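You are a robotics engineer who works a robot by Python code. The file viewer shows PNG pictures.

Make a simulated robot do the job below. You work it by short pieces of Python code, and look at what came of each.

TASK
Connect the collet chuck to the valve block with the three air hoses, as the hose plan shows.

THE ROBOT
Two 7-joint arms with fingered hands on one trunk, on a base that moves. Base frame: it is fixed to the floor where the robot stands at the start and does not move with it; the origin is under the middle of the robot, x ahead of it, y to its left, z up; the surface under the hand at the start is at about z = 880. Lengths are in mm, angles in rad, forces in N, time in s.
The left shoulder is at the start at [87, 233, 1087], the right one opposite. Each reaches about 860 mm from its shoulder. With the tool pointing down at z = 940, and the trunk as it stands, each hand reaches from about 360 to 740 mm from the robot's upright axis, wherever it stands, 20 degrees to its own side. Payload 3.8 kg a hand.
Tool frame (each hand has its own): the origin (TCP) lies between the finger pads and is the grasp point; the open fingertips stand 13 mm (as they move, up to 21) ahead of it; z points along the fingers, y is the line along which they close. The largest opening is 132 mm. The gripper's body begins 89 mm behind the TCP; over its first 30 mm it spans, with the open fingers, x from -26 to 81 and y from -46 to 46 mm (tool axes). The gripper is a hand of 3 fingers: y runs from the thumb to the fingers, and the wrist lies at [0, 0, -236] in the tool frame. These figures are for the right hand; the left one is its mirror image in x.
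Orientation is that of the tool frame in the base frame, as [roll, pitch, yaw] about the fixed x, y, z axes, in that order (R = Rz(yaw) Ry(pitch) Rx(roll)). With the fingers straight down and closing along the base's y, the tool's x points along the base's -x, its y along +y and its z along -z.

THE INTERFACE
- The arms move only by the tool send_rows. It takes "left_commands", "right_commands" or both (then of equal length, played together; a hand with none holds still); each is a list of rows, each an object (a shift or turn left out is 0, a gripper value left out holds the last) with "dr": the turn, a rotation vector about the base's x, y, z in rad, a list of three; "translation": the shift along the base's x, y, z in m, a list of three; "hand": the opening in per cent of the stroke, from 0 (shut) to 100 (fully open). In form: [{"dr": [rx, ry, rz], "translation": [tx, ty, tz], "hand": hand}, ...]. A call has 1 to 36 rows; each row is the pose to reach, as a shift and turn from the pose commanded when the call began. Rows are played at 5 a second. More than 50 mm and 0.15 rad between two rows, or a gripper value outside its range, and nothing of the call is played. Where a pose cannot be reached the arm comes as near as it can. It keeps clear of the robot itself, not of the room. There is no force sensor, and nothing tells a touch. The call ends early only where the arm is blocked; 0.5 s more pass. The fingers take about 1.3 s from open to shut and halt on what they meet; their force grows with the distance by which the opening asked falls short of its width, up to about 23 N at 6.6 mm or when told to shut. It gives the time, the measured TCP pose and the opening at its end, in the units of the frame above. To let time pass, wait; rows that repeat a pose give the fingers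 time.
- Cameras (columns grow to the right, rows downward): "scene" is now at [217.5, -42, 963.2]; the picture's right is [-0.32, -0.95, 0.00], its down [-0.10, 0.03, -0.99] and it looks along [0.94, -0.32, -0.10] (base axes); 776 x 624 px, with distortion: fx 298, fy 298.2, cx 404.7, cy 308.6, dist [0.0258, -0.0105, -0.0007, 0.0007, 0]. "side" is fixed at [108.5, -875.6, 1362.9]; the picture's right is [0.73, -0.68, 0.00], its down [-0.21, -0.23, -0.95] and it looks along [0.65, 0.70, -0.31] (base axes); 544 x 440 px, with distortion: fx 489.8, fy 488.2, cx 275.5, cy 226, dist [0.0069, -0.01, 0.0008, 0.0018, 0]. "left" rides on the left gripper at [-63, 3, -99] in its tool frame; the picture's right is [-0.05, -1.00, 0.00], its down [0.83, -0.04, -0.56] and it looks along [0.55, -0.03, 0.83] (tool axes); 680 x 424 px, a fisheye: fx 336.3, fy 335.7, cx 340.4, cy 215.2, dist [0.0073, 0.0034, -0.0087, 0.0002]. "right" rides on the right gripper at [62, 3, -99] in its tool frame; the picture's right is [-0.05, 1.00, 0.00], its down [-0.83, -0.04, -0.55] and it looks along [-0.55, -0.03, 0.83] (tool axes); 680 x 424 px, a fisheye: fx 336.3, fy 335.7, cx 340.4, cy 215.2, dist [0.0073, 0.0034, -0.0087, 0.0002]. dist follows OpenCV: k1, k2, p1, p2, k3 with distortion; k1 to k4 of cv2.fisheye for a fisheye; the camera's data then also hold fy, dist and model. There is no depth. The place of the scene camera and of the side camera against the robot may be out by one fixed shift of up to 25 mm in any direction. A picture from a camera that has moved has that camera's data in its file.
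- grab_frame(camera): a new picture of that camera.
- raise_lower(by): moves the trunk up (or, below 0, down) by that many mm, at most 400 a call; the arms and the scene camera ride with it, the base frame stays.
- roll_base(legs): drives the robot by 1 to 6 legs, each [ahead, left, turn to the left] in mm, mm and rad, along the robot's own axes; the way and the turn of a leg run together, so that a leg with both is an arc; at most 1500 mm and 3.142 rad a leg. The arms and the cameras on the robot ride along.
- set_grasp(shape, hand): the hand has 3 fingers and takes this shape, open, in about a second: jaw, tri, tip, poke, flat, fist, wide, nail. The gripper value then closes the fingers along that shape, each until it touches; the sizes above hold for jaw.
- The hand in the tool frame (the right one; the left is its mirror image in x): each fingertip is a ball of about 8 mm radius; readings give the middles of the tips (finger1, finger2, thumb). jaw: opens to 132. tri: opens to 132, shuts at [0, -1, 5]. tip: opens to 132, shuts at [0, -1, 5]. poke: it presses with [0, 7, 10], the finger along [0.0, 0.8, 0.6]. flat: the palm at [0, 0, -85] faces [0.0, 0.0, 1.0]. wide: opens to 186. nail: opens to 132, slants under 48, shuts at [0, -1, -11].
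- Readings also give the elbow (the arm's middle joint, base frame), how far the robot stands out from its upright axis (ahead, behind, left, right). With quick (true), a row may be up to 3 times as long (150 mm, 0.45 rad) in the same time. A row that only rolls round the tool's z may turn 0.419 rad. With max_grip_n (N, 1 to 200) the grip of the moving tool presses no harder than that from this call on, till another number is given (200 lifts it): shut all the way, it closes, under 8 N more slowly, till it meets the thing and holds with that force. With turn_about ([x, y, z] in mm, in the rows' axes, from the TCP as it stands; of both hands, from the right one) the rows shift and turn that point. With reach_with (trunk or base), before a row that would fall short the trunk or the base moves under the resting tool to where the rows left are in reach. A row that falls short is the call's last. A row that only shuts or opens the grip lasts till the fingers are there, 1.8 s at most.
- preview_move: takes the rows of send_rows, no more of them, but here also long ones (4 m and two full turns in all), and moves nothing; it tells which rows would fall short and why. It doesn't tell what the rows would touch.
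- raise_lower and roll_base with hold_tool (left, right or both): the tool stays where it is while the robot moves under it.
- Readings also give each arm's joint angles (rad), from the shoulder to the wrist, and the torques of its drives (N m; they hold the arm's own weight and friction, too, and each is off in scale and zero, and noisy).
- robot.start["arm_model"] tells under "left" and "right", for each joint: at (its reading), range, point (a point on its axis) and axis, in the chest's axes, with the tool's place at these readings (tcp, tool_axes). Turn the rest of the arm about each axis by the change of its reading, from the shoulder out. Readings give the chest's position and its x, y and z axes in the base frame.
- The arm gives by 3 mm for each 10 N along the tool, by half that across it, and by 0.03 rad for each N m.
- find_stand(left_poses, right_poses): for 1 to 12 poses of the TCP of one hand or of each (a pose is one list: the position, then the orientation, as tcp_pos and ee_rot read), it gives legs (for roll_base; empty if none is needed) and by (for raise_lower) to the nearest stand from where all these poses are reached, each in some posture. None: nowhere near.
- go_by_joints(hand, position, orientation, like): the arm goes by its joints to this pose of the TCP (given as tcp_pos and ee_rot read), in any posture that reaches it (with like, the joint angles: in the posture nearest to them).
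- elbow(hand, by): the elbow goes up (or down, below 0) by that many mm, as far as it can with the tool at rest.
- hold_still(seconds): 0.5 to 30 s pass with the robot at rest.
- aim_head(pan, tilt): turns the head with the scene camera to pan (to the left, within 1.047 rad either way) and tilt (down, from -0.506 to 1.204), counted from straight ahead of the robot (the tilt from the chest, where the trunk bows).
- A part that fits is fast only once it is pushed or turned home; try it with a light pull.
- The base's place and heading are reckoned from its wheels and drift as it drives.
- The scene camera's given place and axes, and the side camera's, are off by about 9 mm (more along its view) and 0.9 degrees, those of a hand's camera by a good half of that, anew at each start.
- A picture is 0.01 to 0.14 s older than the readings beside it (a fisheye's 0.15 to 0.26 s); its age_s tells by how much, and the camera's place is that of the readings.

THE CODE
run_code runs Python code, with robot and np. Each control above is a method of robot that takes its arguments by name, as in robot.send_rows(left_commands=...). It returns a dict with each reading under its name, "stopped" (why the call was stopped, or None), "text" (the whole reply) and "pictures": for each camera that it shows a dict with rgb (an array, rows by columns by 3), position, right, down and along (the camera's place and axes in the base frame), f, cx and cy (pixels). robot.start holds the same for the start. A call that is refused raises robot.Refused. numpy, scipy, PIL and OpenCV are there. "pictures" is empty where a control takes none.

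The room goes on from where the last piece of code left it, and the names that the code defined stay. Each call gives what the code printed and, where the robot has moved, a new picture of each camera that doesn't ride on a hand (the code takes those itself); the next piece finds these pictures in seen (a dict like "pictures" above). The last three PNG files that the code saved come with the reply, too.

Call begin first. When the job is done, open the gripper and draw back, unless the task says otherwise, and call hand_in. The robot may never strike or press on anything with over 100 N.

Request:
begin()

```text
The code runs in /workdir/runs/start0.
time_s: 0.0
left_tcp_pos: [304.4, 10.7, 987.4]
left_ee_rot: [-3.139, -0.001, -3.138]
left_finger_gap: 131.9
left_shape: jaw
left_fingertips: [[-11.8, 74.3, 4.9], [11.7, 73.3, 4.7], [0.3, -75.2, 3.5]]
left_joint angles: [2.265, 0.791, -1.117, 2.182, -1.145, 1.634, 0.374]
left_joint torques: [17.02, 2.29, 7.42, -0.33, -0.16, -0.07, -0.09]
left_elbow: [387.3, 297.0, 1190.7]
right_tcp_pos: [324.9, -295.5, 987.5]
right_ee_rot: [-3.141, 0.001, -3.141]
right_finger_gap: 131.8
right_shape: jaw
right_fingertips: [[11.8, 73.9, 4.8], [-12.1, 74.3, 5.6], [-0.6, -75.3, 4.6]]
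right_joint angles: [0.468, 2.012, 0.445, 2.302, 2.152, -1.588, -0.602]
right_joint torques: [3.53, 7.83, 4.8, -2.32, 0.11, -0.03, 0.02]
right_elbow: [135.7, -527.5, 1202.2]
trunk travel left (down, up): [-375.0, 107.0]
robot x, y, heading: [1.2, 2.7, -0.001]
stands out: [461.0, 280.0, 364.0, 602.0]
chest position: [41.7, 1.0, 1075.2]
chest axes: [[0.8929, 0.0, -0.4503], [0.0, 1.0, 0.0], [0.4503, 0.0, 0.8929]]
head pan, tilt: [-0.33, 0.101]
at 0 s; pictures: scene, side
```

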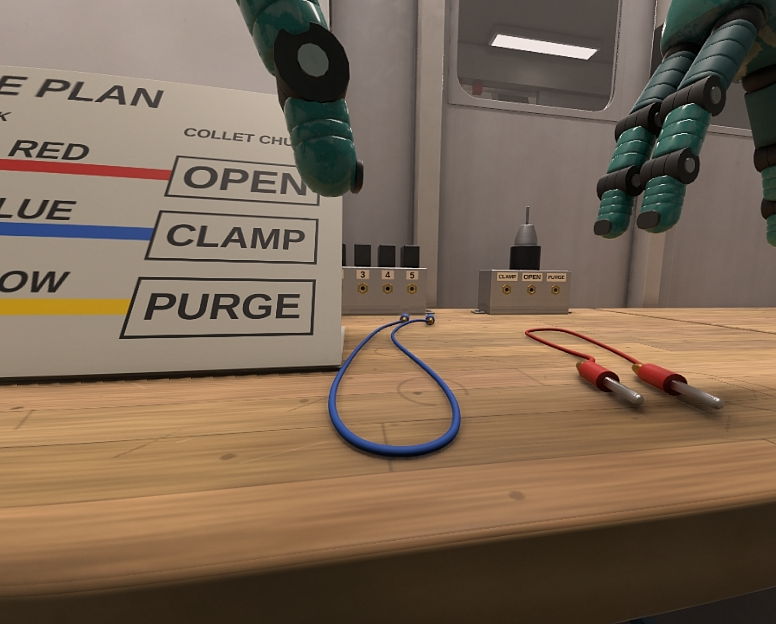

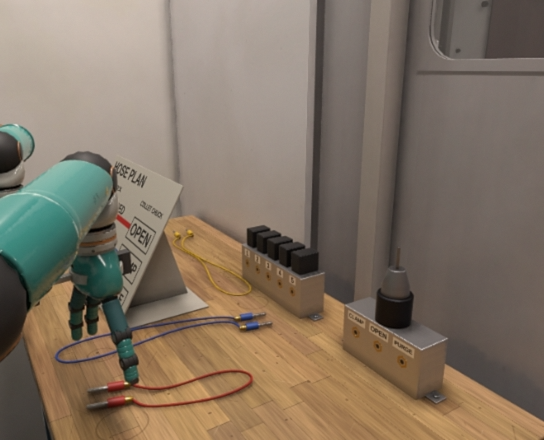

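```python
import os, json
from PIL import Image
print(robot.start.keys())
print(robot.start['arm_model'])
for c in ['left','right']:
    r=robot.grab_frame(camera=c)
    p=r['pictures'][c]
    print({k:v for k,v in p.items() if k!='rgb'})
    Image.fromarray(p['rgb']).save(f'{c}.png')
print(r.keys()); print(r['text'])
print({k:v for k,v in robot.start['pictures']['scene'].items() if k!='rgb'})
```

```text
dict_keys(['stopped', 'text', 'time_s', 'left_tcp_pos', 'left_ee_rot', 'left_finger_gap', 'left_shape', 'left_fingertips', 'left_joint angles', 'left_joint torques', 'left_elbow', 'right_tcp_pos', 'right_ee_rot', 'right_finger_gap', 'right_shape', 'right_fingertips', 'right_joint angles', 'right_joint torques', 'right_elbow', 'trunk travel left (down, up)', 'robot x, y, heading', 'stands out', 'chest position', 'chest axes', 'head pan, tilt', 'pictures', 'arm_model'])
{'left': {'at': [2.26544, 0.79029, -1.11649, 2.18236, -1.14476, 1.63415, 0.3735], 'range': [[-1.15192, 2.96706], [-0.40143, 2.56563], [-2.56563, 2.56563], [0.03491, 2.51327], [-2.86234, 2.86234], [-2.00713, 2.00713], [-3.00197, 3.00197]], 'point': [[20.0, 173.9, 0.0], [35.7, 233.0, 32.0], [101.2, 260.4, 97.6], [255.5, 296.6, 261.0], [239.1, 199.0, 273.3], [167.6, 10.8, 251.8], [192.4, 10.8, 202.7]], 'axis': [[0.0, -0.9553, -0.2955], [-0.6401, -0.2271, 0.734], [-0.6778, -0.2831, -0.6786], [0.7339, -0.205, -0.6475], [0.3529, 0.9297, 0.1058], [0.8317, -0.3635, 0.4196], [-0.4501, 0.0011, 0.893]], 'slides': [False, False, False, False, False, False, False], 'tcp': [274.0, 10.6, 40.8], 'tool_axes': [[-0.893, -0.0015, -0.4501], [-0.0008, 1.0, -0.0016], [0.4501, -0.0011, -0.893]]}, 'right': {'at': [0.46757, 2.01184, 0.44558, 2.30174, 2.15112, -1.58825, -0.60301], 'range': [[-1.15192, 2.96706], [-0.40143, 2.56563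], [-2.56563, 2.56563], [0.03491, 2.51327], [-2.86234, 2.86234], [-2.00713, 2.00713], [-3.00197, 3.00197]], 'point': [[20.0, -173.9, 0.0], [29.2, -242.3, 2.1], [23.1, -330.2, 42.0], [26.9, -526.7, 156.8], [85.1, -462.6, 206.2], [186.1, -296.0, 261.2], [210.9, -296.0, 212.1]], 'axis': [[0.0, -0.9553, 0.2955], [-0.8927, -0.1332, -0.4306], [-0.0633, -0.9088, 0.4124], [-0.7874, 0.2994, 0.5388], [0.4988, 0.8231, 0.2716], [0.7346, -0.5678, 0.3715], [0.4512, -0.0001, -0.8924]], 'slides': [False, False, False, False, False, False, False], 'tcp': [292.7, -296.0, 50.3], 'tool_axes': [[-0.8924, 0.0008, -0.4512], [0.0007, 1.0, 0.0002], [0.4512, -0.0001, -0.8924]]}}
{'position': array([ 367.4,   13.8, 1085.7]), 'right': array([ 0.0529, -0.9986,  0.0015]), 'down': array([-0.8311, -0.0432,  0.5545]), 'along': array([-0.5536, -0.0306, -0.8321]), 'f': 336.3, 'cx': 340.4, 'cy': 215.2, 'fy': 335.7, 'dist': array([ 0.0073,  0.0034, -0.0087,  0.0002]), 'model': 'fisheye', 'age_s': 0.226}
{'position': array([ 262.7, -290.3, 1086.6]), 'right': array([0.0521, 0.9986, 0.0011]), 'down': array([ 0.8304, -0.0439,  0.5555]), 'along': array([ 0.5547, -0.028 , -0.8316]), 'f': 336.3, 'cx': 340.4, 'cy': 215.2, 'fy': 335.7, 'dist': array([ 0.0073,  0.0034, -0.0087,  0.0002]), 'model': 'fisheye', 'age_s': 0.243}
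dict_keys(['stopped', 'text', 'taken', 'pictures'])
taken
{'position': array([217.5, -42. , 963.2]), 'right': array([-0.3245, -0.9459,  0.    ]), 'down': array([-0.0951,  0.0326, -0.9949]), 'along': array([ 0.9411, -0.3229, -0.1006]), 'f': 298.0, 'cx': 404.7, 'cy': 308.6, 'fy': 298.2, 'dist': array([ 0.0258, -0.0105, -0.0007,  0.0007,  0.    ]), 'model': 'radial', 'age_s': 0.028}
at 0 s; pictures: left.png, right.png
```

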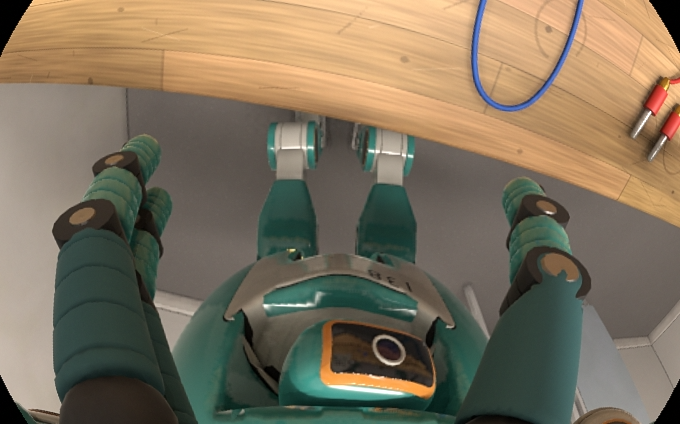

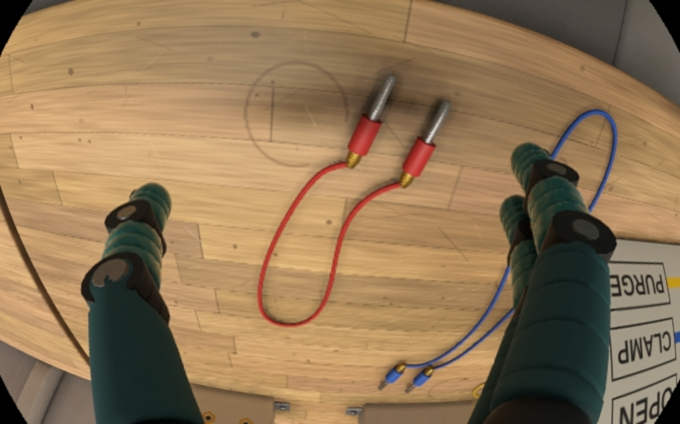

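```python
import cv2
from scipy.spatial.transform import Rotation as Rot
np.set_printoptions(precision=3,suppress=True,linewidth=160)
def rays(p,uv):
    uv=np.array(uv,float).reshape(-1,1,2)
    K=np.array([[p['f'],0,p['cx']],[0,p.get('fy',p['f']),p['cy']],[0,0,1]])
    if p.get('model')=='fisheye':
        xy=(uv.reshape(-1,2)-[p['cx'],p['cy']])/[p['f'],p['fy']]
        td=np.linalg.norm(xy,axis=1); th=td.copy(); k=p['dist']
        for _ in range(20):
            f=th*(1+k[0]*th**2+k[1]*th**4+k[2]*th**6+k[3]*th**8)-td
            df=1+3*k[0]*th**2+5*k[1]*th**4+7*k[2]*th**6+9*k[3]*th**8
            th-=f/df
        d=np.c_[xy/np.maximum(td,1e-9)[:,None]*np.sin(th)[:,None],np.cos(th)]
    else:
        xy=cv2.undistortPoints(uv,K,np.array(p['dist'])).reshape(-1,2)
        d=np.c_[xy,np.ones(len(xy))]
    M=np.array([p['right'],p['down'],p['along']]).T
    d=d@M.T
    return d/np.linalg.norm(d,axis=1)[:,None]
def proj(p,P):
    P=np.array(P,float).reshape(-1,3)
    M=np.array([p['right'],p['down'],p['along']])
    c=(P-p['position'])@M.T
    if p.get('model')=='fisheye':
        r=np.linalg.norm(c[:,:2],axis=1); th=np.arctan2(r,c[:,2]); k=p['dist']
        td=th*(1+k[0]*th**2+k[1]*th**4+k[2]*th**6+k[3]*th**8)
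        return c[:,:2]/np.maximum(r,1e-9)[:,None]*td[:,None]*[p['f'],p['fy']]+[p['cx'],p['cy']]
    K=np.array([[p['f'],0,p['cx']],[0,p.get('fy',p['f']),p['cy']],[0,0,1]])
    return cv2.projectPoints(c,np.zeros(3),np.zeros(3),K,np.array(p['dist']))[0].reshape(-1,2)
def onz(p,uv,z):
    d=rays(p,uv); return p['position']+d*((z-p['position'][2])/d[:,2])[:,None]
def tri(obs):
    A=np.zeros((3,3));b=np.zeros(3)
    for p,uv in obs:
        d=rays(p,uv)[0]; Q=np.eye(3)-np.outer(d,d); A+=Q; b+=Q@p['position']
    X=np.linalg.solve(A,b)
    return X,[proj(p,X)[0]-uv for p,uv in obs]
def grab(c):
    return robot.grab_frame(camera=c)['pictures'][c]
def save(p,name,box=None,s=1):
    im=Image.fromarray(p['rgb'] if isinstance(p,dict) else p)
    if box: im=im.crop(box)
    if s!=1: im=im.resize((int(im.width*s),int(im.height*s)),Image.BICUBIC)
    im.save(name+'.png')
S0=robot.start['pictures']['scene']; D0=robot.start['pictures']['side']
R0=grab('right')
r=robot.aim_head(pan=0.45,tilt=0.0)
print(r['text'])
```

```text
time_s: 1.5
left_tcp_pos: [304.4, 10.7, 987.4]
left_ee_rot: [-3.139, -0.001, -3.138]
left_finger_gap: 131.9
left_shape: jaw
left_fingertips: [[-11.8, 74.3, 4.9], [11.7, 73.3, 4.7], [0.3, -75.2, 3.5]]
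left_joint angles: [2.265, 0.791, -1.117, 2.182, -1.145, 1.634, 0.374]
left_joint torques: [16.99, 2.37, 7.41, -0.22, -0.1, -0.08, -0.07]
left_elbow: [387.3, 297.0, 1190.7]
right_tcp_pos: [324.9, -295.5, 987.5]
right_ee_rot: [-3.141, 0.001, -3.141]
right_finger_gap: 131.8
right_shape: jaw
right_fingertips: [[11.8, 73.9, 4.8], [-12.1, 74.3, 5.6], [-0.6, -75.3, 4.6]]
right_joint angles: [0.468, 2.012, 0.445, 2.302, 2.152, -1.588, -0.604]
right_joint torques: [3.49, 7.76, 4.86, -2.46, 0.1, -0.02, -0.01]
right_elbow: [135.7, -527.5, 1202.2]
trunk travel left (down, up): [-375.0, 107.0]
robot x, y, heading: [1.2, 2.7, -0.001]
stands out: [461.0, 280.0, 364.0, 602.0]
chest position: [41.7, 1.0, 1075.2]
chest axes: [[0.8929, 0.0, -0.4503], [0.0, 1.0, 0.0], [0.4503, 0.0, 0.8929]]
head pan, tilt: [0.449, 0.0]
at 2 s; pictures: scene, side
```

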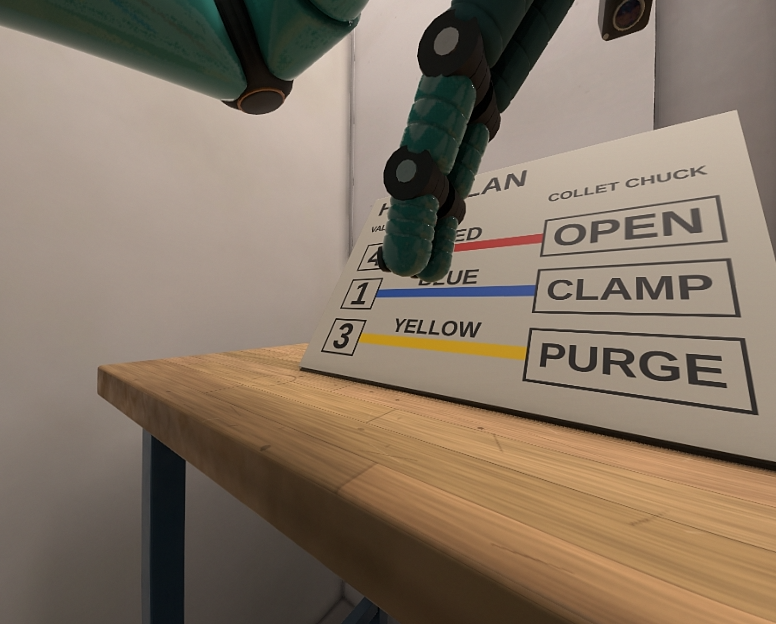

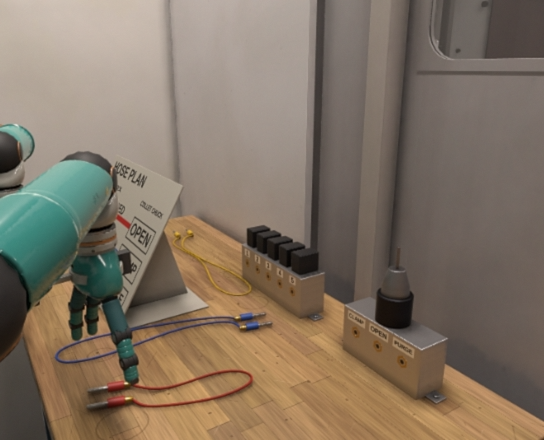

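```python
S1=seen['scene']
save(D0,'a',(150,200,460,420),3)
save(S0,'b',(330,190,600,340),4)
for n,a,b in [('clamp',(507,290),(357,332)),('open',(532,290),(378,346)),('purge',(556,291),(402,362)),('5',(412,289),(293,294)),('4',(387,289),(280,285)),('3',(362,289),(268,277))]:
    print(n,tri([(S0,a),(D0,b)]))
print('red',onz(R0,[(391,76),(364,135),(353,163),(445,101),(419,158),(405,184),(285,325)],888))
print('blue',onz(R0,[(382,387),(402,367),(407,391),(432,370),(600,112)],888))
print('yellow',onz(D0,[(177,235),(190,233),(240,293)],888))
print('plan',onz(S1,[(300,370),(776,465)],880),onz(S0,[(340,370)],880),onz(D0,[(207,306),(186,290),(127,318)],880))
print('table',onz(S1,[(98,366),(776,600)],880),onz(D0,[(190,216),(544,430)],880))
```

```text
clamp (array([ 710.891, -427.272,  936.703]), [array([1.049, 1.815]), array([-0.13 , -2.448])])
open (array([ 700.306, -478.271,  936.761]), [array([0.985, 1.6  ]), array([-0.074, -2.33 ])])
purge (array([ 691.368, -529.374,  935.016]), [array([0.821, 1.245]), array([-0.026, -1.96 ])])
5 (array([ 741.355, -240.394,  935.878]), [array([2.109, 4.093]), array([-0.665, -4.268])])
4 (array([ 749.252, -193.681,  936.604]), [array([2.003, 3.904]), array([-0.709, -3.824])])
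3 (array([ 756.263, -148.21 ,  937.261]), [array([1.946, 3.749]), array([-0.746, -3.459])])
red [[ 298.667 -262.286  888.   ]
 [ 335.804 -279.162  888.   ]
 [ 354.893 -286.709  888.   ]
 [ 314.217 -228.466  888.   ]
 [ 352.893 -243.324  888.   ]
 [ 372.026 -251.905  888.   ]
 [ 519.518 -356.87   888.   ]]
blue [[ 657.195 -258.395  888.   ]
 [ 608.41  -237.344  888.   ]
 [ 674.934 -224.803  888.   ]
 [ 622.646 -199.653  888.   ]
 [ 314.128 -102.013  888.   ]]
yellow [[ 824.544  329.823  888.   ]
 [ 863.081  319.206  888.   ]
 [ 715.914 -102.842  888.   ]]
plan [[559.418 404.737 880.   ]
 [475.186 -69.204 880.   ]] [[487.918 -72.29  880.   ]] [[635.407 -91.371 880.   ]
 [645.791   5.5   880.   ]
 [486.542 -24.716 880.   ]]
table [[441.509 733.018 880.   ]
 [351.149 -12.153 880.   ]] [[ 975.512  491.162  880.   ]
 [ 764.637 -715.619  880.   ]]
at 2 s; pictures: a.png, b.png
```

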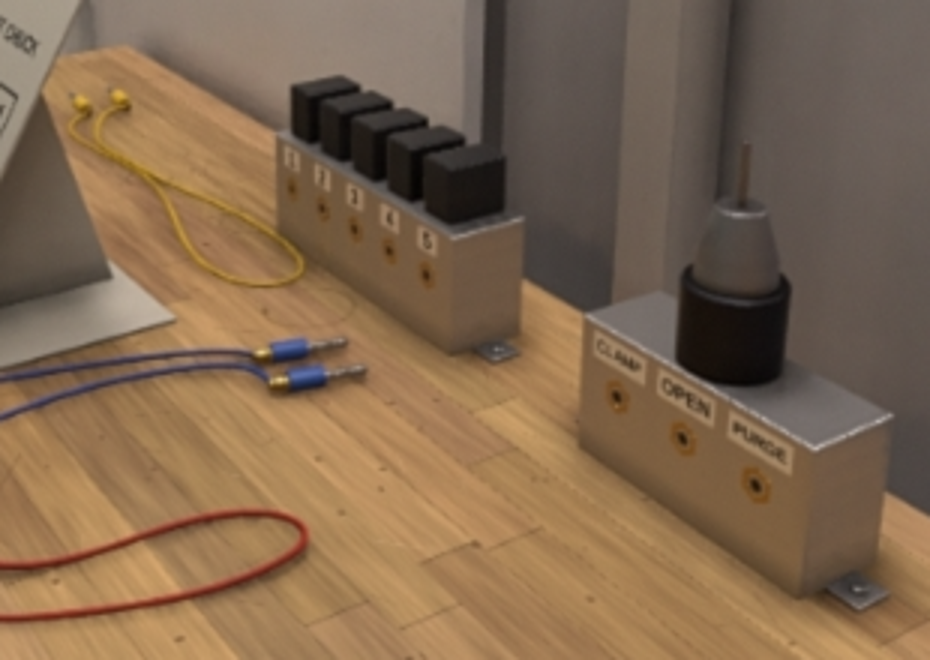

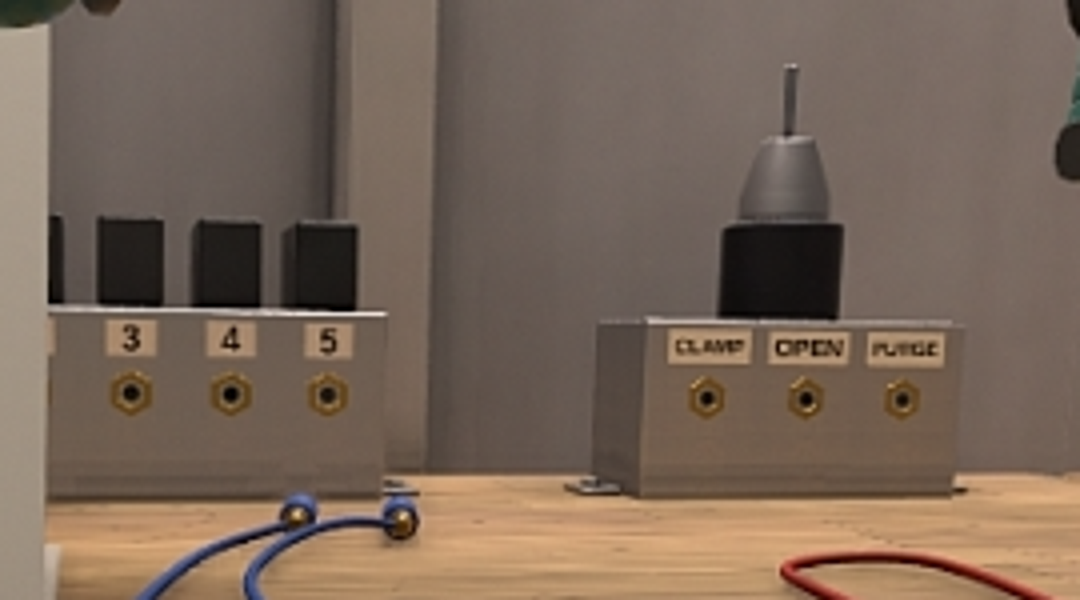

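```python
ST=dict(robot.start)
def upd(r):
    global ST
    if 'right_tcp_pos' in r: ST=r
    if r.get('stopped'): print('STOPPED:',r['stopped'])
    return r
def pose(h,r=None):
    r=r or ST
    return np.array(r[h+'_tcp_pos'],float),Rot.from_euler('xyz',r[h+'_ee_rot'])
def status(r=None):
    r=r or ST
    for h in ['left','right']:
        print(h,r[h+'_tcp_pos'],r[h+'_ee_rot'],'gap',r[h+'_finger_gap'],r[h+'_shape'],'q',r[h+'_joint angles'],'elb',r[h+'_elbow'])
    print('t',r['time_s'],'base',r['robot x, y, heading'],'trunk',r['trunk travel left (down, up)'],'out',r['stands out'],'chest',r['chest position'],r['chest axes'][0])
def mkrows(dp,rv,step=30,astep=0.12,grip=None,n=None):
    dp=np.array(dp,float);rv=np.array(rv,float)
    if n is None: n=max(1,int(np.ceil(max(np.linalg.norm(dp)/step,np.linalg.norm(rv)/astep))))
    rows=[]
    for i in range(1,n+1):
        row={'translation':list(dp*i/n/1000),'dr':list(rv*i/n)}
        if grip is not None: row['hand']=grip
        rows.append(row)
    return rows
def rel(h,dp=(0,0,0),rv=(0,0,0),step=30,astep=0.12,grip=None,**kw):
    dp=np.array(dp,float);rv=np.array(rv,float)
    n=max(1,int(np.ceil(max(np.linalg.norm(dp)/step,np.linalg.norm(rv)/astep))))
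    k=int(np.ceil(n/36))
    for j in range(k):
        r=upd(robot.send_rows(**{h+'_commands':mkrows(dp/k,rv/k,step,astep,grip)},**kw))
        if r.get('stopped'): break
    return r
def goto(h,P=None,R=None,**kw):
    p,Rc=pose(h)
    dp=np.zeros(3) if P is None else np.array(P,float)-p
    rv=np.zeros(3) if R is None else (R*Rc.inv()).as_rotvec()
    r=rel(h,dp,rv,**kw)
    p,Rc=pose(h)
    e=(0 if P is None else np.linalg.norm(p-P)); ea=(0 if R is None else (R*Rc.inv()).magnitude())
    if e>3 or ea>0.03: print('goto err',e,ea)
    return r
def prev(h,P,R):
    p,Rc=pose(h)
    r=robot.preview_move(**{h+'_commands':mkrows(np.array(P)-p,(R*Rc.inv()).as_rotvec(),45,0.14)})
    return r['text']
DOWN=Rot.from_matrix(np.diag([-1.,1,-1]))
def ori(yaw,tilt=0,roll=0):
    # tilt>0: fingers point forward (along yaw direction)
    return Rot.from_euler('z',yaw)*Rot.from_euler('x',roll)*Rot.from_euler('y',-tilt)*DOWN
print(ori(0,0.5).as_matrix())
upd(robot.raise_lower(by=100)); upd(robot.aim_head(pan=0.0,tilt=0.25)); status()
```

```text
[[-0.878  0.     0.479]
 [ 0.     1.     0.   ]
 [-0.479  0.    -0.878]]
left [303.7, 10.7, 1086.5] [-3.141, 0.001, -3.138] gap 131.9 jaw q [1.848, 0.696, -1.044, 2.046, -1.255, 1.728, 0.227] elb [342.1, 301.7, 1266.1]
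right [324.6, -296.0, 1087.7] [3.141, 0.002, 3.138] gap 131.8 jaw q [-0.098, 2.346, 0.452, 2.126, 2.269, -1.265, -0.867] elb [88.0, -460.8, 1395.7]
t 4.6 base [1.2, 2.7, -0.001] trunk [-475.0, 7.0] out [409.0, 280.0, 365.0, 545.0] chest [-9.2, -0.6, 1176.4] [0.9861, 0.0, -0.1661]
at 5 s; pictures: scene, side
```

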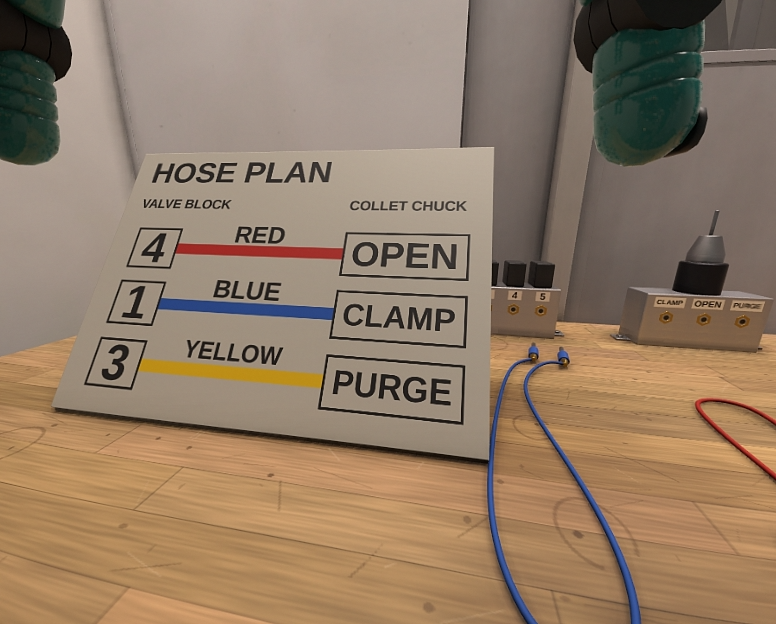

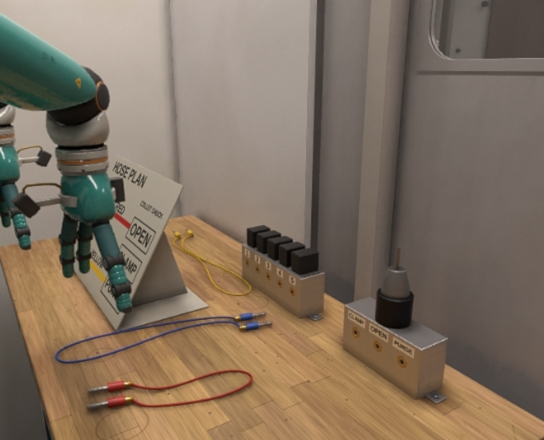

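```python
S2=seen['scene']; D2=seen['side']
print(S2['position'])
print('board top right',tri([(S2,(494,147)),(D2,(183,185))]))
print('board bottom right',tri([(S2,(489,459)),(D2,(116,330))]))
print('board top left',tri([(S2,(146,154)),(S1,(377,199))]))
print(onz(S2,[(54,408),(489,459)],882))
print(prev('right',(480,-280,1150),ori(0,0)))
goto('right',(480,-280,1150),ori(0,0)); status()
R1=grab('right'); save(R1['rgb'][::-1,::-1],'a',s=1.5)
```

```text
[ 238.1   -0.  1071.8]
board top right (array([ 590.03 ,  -96.144, 1155.122]), [array([0.831, 4.009]), array([-0.773, -2.004])])
board bottom right (array([444.003, -69.286, 890.482]), [array([0.747, 2.909]), array([ 0.555, -1.06 ])])
board top left (array([ 651.308,  321.461, 1164.234]), [array([1.16 , 0.701]), array([-0.566, -0.44 ])])
[[535.37  389.013 882.   ]
 [456.984 -72.821 882.   ]]
right hand would fall short: row 4 (row 4: joint 2 at its end (1 is at the shoulder); short by 10.0 mm and 0.0 rad; another posture of the arm reaches the last pose; with reach_with the robot looks for a place from which the rows are in reach)
right fingertips at the last pose, as now bent (base frame): [[468.0, -206.0, 1145.0], [492.0, -206.0, 1145.0], [481.0, -355.0, 1146.0]]
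goto err 9.340235543068522 0.0016993480103649648
left [303.8, 10.8, 1086.4] [-3.141, 0.001, -3.138] gap 131.9 jaw q [1.824, 0.684, -1.028, 2.044, -1.267, 1.744, 0.229] elb [341.9, 303.4, 1265.7]
right [471.2, -282.8, 1148.6] [3.141, 0.0, 3.14] gap 131.8 jaw q [-0.993, 2.557, 1.468, 1.361, 2.046, -1.686, -0.979] elb [209.4, -426.7, 1337.7]
t 6.7 base [1.1, 2.7, -0.001] trunk [-475.0, 7.0] out [522.0, 280.0, 365.0, 502.0] chest [-9.8, -0.1, 1178.4] [0.9872, 0.0, -0.1598]
at 7 s; pictures: scene, side, a.png
```

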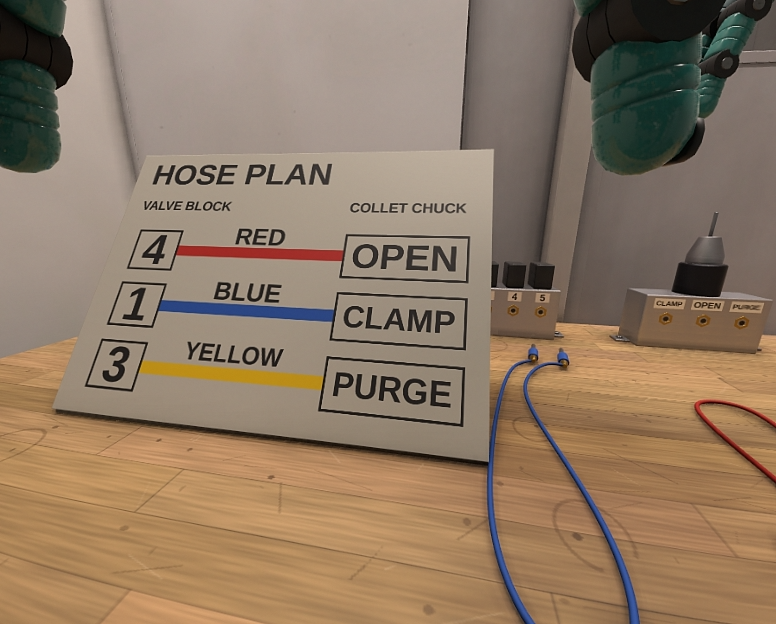

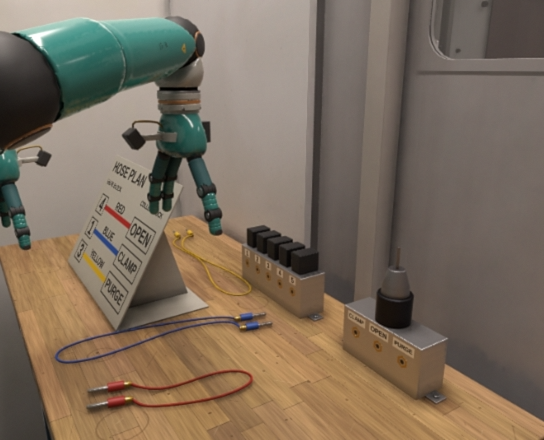

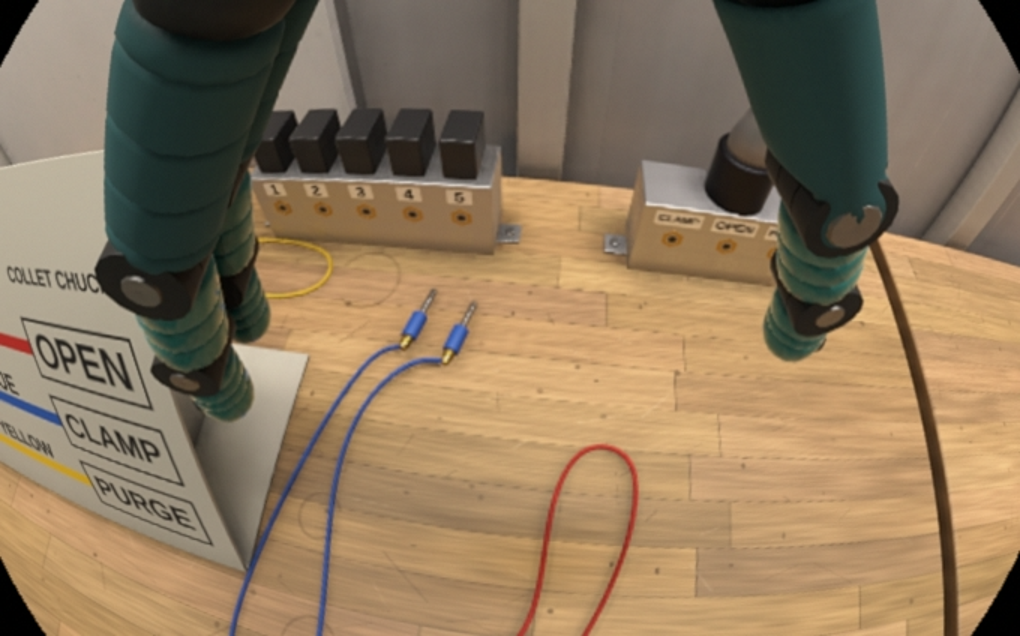

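```python
def flip(p):
    q=dict(p); H,W=p['rgb'].shape[:2]
    q['rgb']=np.ascontiguousarray(p['rgb'][::-1,::-1]); q['right']=-p['right']; q['down']=-p['down']; q['cx']=W-1-p['cx']; q['cy']=H-1-p['cy']
    return q
def G(c='right'):
    p=grab(c)
    if c=='right': p=flip(p)
    p['st']=ST
    return p
R1=flip(R1); R0=flip(R0)
L1=G('left'); save(L1,'a',s=1.5)
upd(robot.aim_head(pan=0.0,tilt=1.15))
print(robot.find_stand(right_poses=[[755,-52,936]+list(ori(-0.17,0.2,0.6).as_euler('xyz')),[680,-525,936]+list(ori(-0.17,0.2,0).as_euler('xyz'))]))
```

```text
{'stopped': None, 'text': 'legs: [[150.0, -75.0, 0.0], [0.0, 0.0, 0.262]]\nby: 0.0', 'legs': [[150.0, -75.0, 0.0], [0.0, 0.0, 0.262]], 'by': 0.0, 'pictures': {}}
at 8 s; pictures: scene, side, a.png
```

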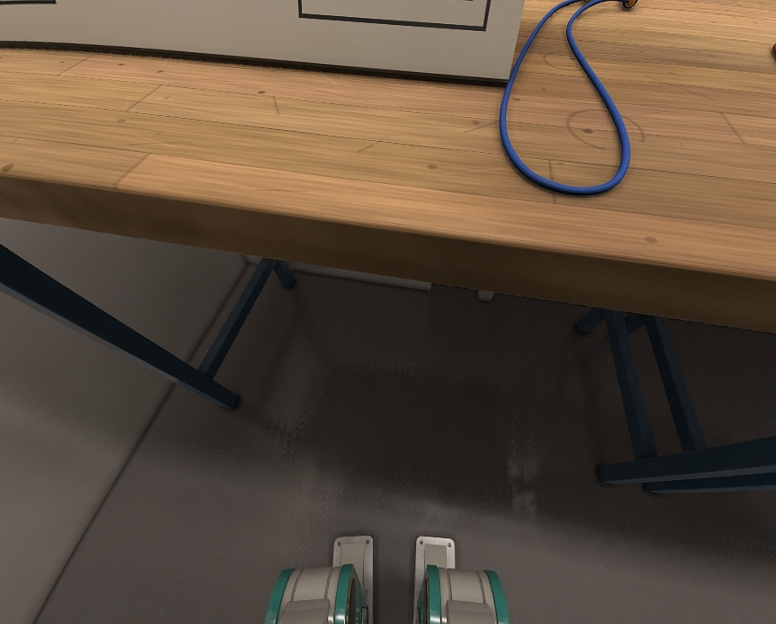

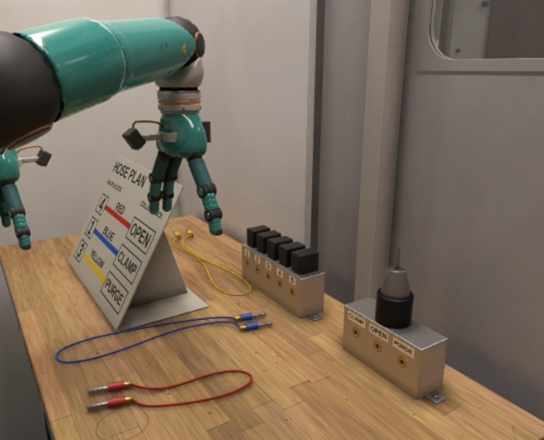

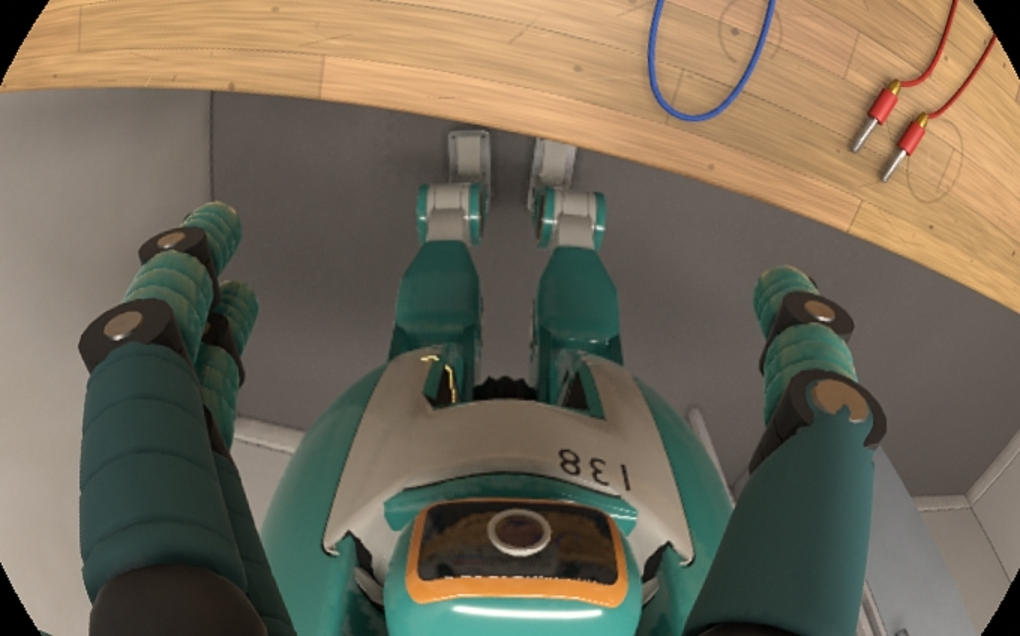

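```python
S3=seen['scene']
print('edge L1',onz(L1,np.array([(215,91),(500,127),(750,195),(1000,303)])/1.5,880))
print('edge S3',onz(S3,[(0,180),(400,228),(776,280)],880))
print('legs',onz(S3,[(235,403),(603,475),(650,487),(353,537),(435,537)],0))
print('body rays at z=880,840',onz(L1,np.array([(510,400),(420,350),(590,350),(450,185),(350,430),(690,430)])/1.5,880))
print('ports R1', [tri([(R1,np.array(a)/1.5),(S2,b)]) for a,b in [((460,217),(541,311)),((412,213),(513,310)),((672,238),(666,317)),((726,246),(704,319))]])
print('board foot',onz(R1,np.array([(309,354),(246,571),(235,343)])/1.5,881))
print('blue',onz(R1,np.array([(434,290),(421,313),(410,336),(403,347),(475,303),(461,326),(451,350),(445,362)])/1.5,887))
print('block base',onz(R1,np.array([(494,254),(275,238),(628,268),(770,287)])/1.5,880))
AM=robot.start['arm_model']
def fk(h,q,st=None,allp=False):
    st=st or ST
    m=AM[h]; R=np.eye(3); t=np.zeros(3); pts=[]
    for i in range(7):
        a=np.array(m['axis'][i]); a=a/np.linalg.norm(a); p=np.array(m['point'][i])
        pts.append(R@p+t)
        Ri=Rot.from_rotvec(a*(q[i]-m['at'][i])).as_matrix()
        t=R@(p-Ri@p)+t; R=R@Ri
    C=np.array(st['chest axes']).T; c=np.array(st['chest position'])
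    P=C@(R@np.array(m['tcp'])+t)+c; Rt=C@R@np.array(m['tool_axes']).T
    if allp: return P,Rt,np.array(pts)@C.T+c
    return P,Rt
print(fk('right',ST['right_joint angles'],allp=True)); status()
```

```text
edge L1 [[ 333.665  205.108  880.   ]
 [ 303.918   17.326  880.   ]
 [ 275.349 -153.54   880.   ]
 [ 214.413 -509.808  880.   ]]
edge S3 [[ 355.689  235.857  880.   ]
 [ 316.129    2.341  880.   ]
 [ 281.741 -165.623  880.   ]]
legs [[ 467.41   551.528    0.   ]
 [ 263.88  -568.481   -0.   ]
 [ 234.957 -688.995    0.   ]
 [ 120.844  135.811    0.   ]
 [ 120.758  -79.007    0.   ]]
body rays at z=880,840 [[  86.519   -0.196  880.   ]
 [ 133.861   71.205  880.   ]
 [ 140.684  -58.472  880.   ]
 [ 265.089   47.193  880.   ]
 [  39.167  141.301  880.   ]
 [  53.803 -165.847  880.   ]]
ports R1 [(array([ 731.167, -243.633,  933.723]), [array([-6.834, -6.106]), array([6.237, 4.516])]), (array([ 741.163, -199.222,  932.369]), [array([-6.823, -5.922]), array([5.77 , 4.725])]), (array([ 697.514, -428.856,  934.882]), [array([-6.869, -6.351]), array([9.431, 3.474])]), (array([ 686.527, -478.469,  935.577]), [array([-6.622, -6.066]), array([10.284,  3.041])])]
board foot [[ 617.423 -115.347  881.   ]
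 [ 428.261  -81.764  881.   ]
 [ 631.114  -36.259  881.   ]]
blue [[ 675.447 -226.245  887.   ]
 [ 651.281 -215.56   887.   ]
 [ 628.341 -207.048  887.   ]
 [ 617.84  -201.593  887.   ]
 [ 659.287 -262.782  887.   ]
 [ 636.178 -250.496  887.   ]
 [ 613.177 -242.127  887.   ]
 [ 602.153 -237.26   887.   ]]
block base [[ 720.229 -281.437  880.   ]
 [ 760.695  -48.636  880.   ]
 [ 697.281 -408.104  880.   ]
 [ 669.118 -554.616  880.   ]]
(array([ 472.111, -283.155, 1149.104]), array([[-1.   ,  0.002, -0.001],
       [ 0.002,  1.   ,  0.001],
       [ 0.001,  0.001, -1.   ]]), array([[   9.844, -174.1  , 1175.206],
       [  -5.609, -240.414, 1186.666],
       [  53.714, -302.025, 1231.841],
       [ 213.182, -425.059, 1337.863],
       [ 305.13 , -395.194, 1362.169],
       [ 472.317, -283.429, 1385.421],
       [ 472.256, -283.359, 1330.412]]))
left [303.6, 10.7, 1086.8] [-3.14, 0.003, -3.14] gap 131.9 jaw q [1.826, 0.684, -1.028, 2.044, -1.267, 1.744, 0.229] elb [341.9, 303.4, 1265.7]
right [471.1, -282.8, 1148.6] [3.141, 0.0, 3.14] gap 131.8 jaw q [-0.993, 2.557, 1.466, 1.361, 2.046, -1.686, -0.979] elb [209.4, -426.7, 1337.7]
t 8.2 base [1.2, 2.7, -0.001] trunk [-475.0, 7.0] out [522.0, 280.0, 365.0, 502.0] chest [-9.9, -0.2, 1178.4] [0.9872, 0.0, -0.1597]
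at 8 s; pictures: none, as the robot has not moved
```

```python
goto('right',(430,-330,1080),ori(-0.17,0.3))
upd(robot.aim_head(pan=-0.95,tilt=0.0))
ims=[]
def grip(h,g,**kw):
    return upd(robot.send_rows(**{h+'_commands':[{'hand':g}]},**kw))
for sh in ['tri','tip','nail','jaw']:
    upd(robot.set_grasp(shape=sh,hand='right'))
    for g in [100,30,10,0]:
        grip('right',g); print(sh,g,ST['right_finger_gap'],ST['right_fingertips'])
        if g==10:
            a=G('right'); b=grab('scene')
            ims.append(np.vstack([a['rgb'][:,140:540],b['rgb'][0:400,200:600]]))
save(np.hstack(ims),'a')
```

```text
tri 100 131.8 [[11.8, 73.9, 4.8], [-12.1, 74.3, 5.6], [-0.6, -75.3, 4.6]]
tri 30 38.4 [[12.1, 26.3, 4.7], [-11.7, 26.6, 5.1], [0.6, -30.0, 4.2]]
tri 10 12.4 [[12.7, 11.4, 3.6], [-12.1, 11.8, 4.1], [0.3, -12.0, 3.3]]
tri 0 0.0 [[12.0, 2.9, 3.6], [-11.5, 2.9, 4.1], [0.1, -3.1, 2.7]]
tip 100 131.4 [[11.4, 73.5, 4.8], [-12.1, 73.9, 4.8], [0.1, -75.3, 3.9]]
tip 30 37.2 [[12.5, 24.6, 4.3], [-11.5, 25.0, 5.1], [0.6, -26.6, 4.2]]
tip 10 10.6 [[12.6, 13.7, 5.4], [-12.1, 14.0, 5.2], [-0.5, -13.6, 3.9]]
tip 0 0.0 [[11.6, 2.7, 4.1], [-12.2, 3.1, 4.0], [0.2, -3.4, 2.6]]
nail 100 131.6 [[12.5, 73.9, 5.7], [-12.1, 73.9, 5.3], [0.0, -74.3, 4.0]]
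nail 30 40.1 [[11.7, 28.5, -11.0], [-12.0, 28.1, -11.4], [-0.4, -28.8, -12.3]]
nail 10 12.8 [[11.6, 13.8, -11.7], [-11.2, 14.0, -10.4], [0.5, -15.7, -14.0]]
nail 0 0.0 [[12.2, 4.0, -10.6], [-11.7, 3.3, -11.1], [0.2, -7.7, -12.6]]
jaw 100 131.4 [[12.2, 74.0, 4.9], [-12.1, 74.2, 5.1], [0.4, -75.6, 4.0]]
jaw 30 36.4 [[11.6, 25.1, 4.4], [-12.3, 24.9, 4.8], [0.1, -27.6, 3.5]]
jaw 10 11.5 [[11.4, 12.7, 5.3], [-11.9, 13.0, 4.4], [-0.6, -13.1, 3.2]]
jaw 0 0.0 [[11.6, 1.8, 2.6], [-12.2, 2.0, 3.2], [0.2, -1.5, 2.4]]
at 35 s; pictures: scene, side, a.png
```

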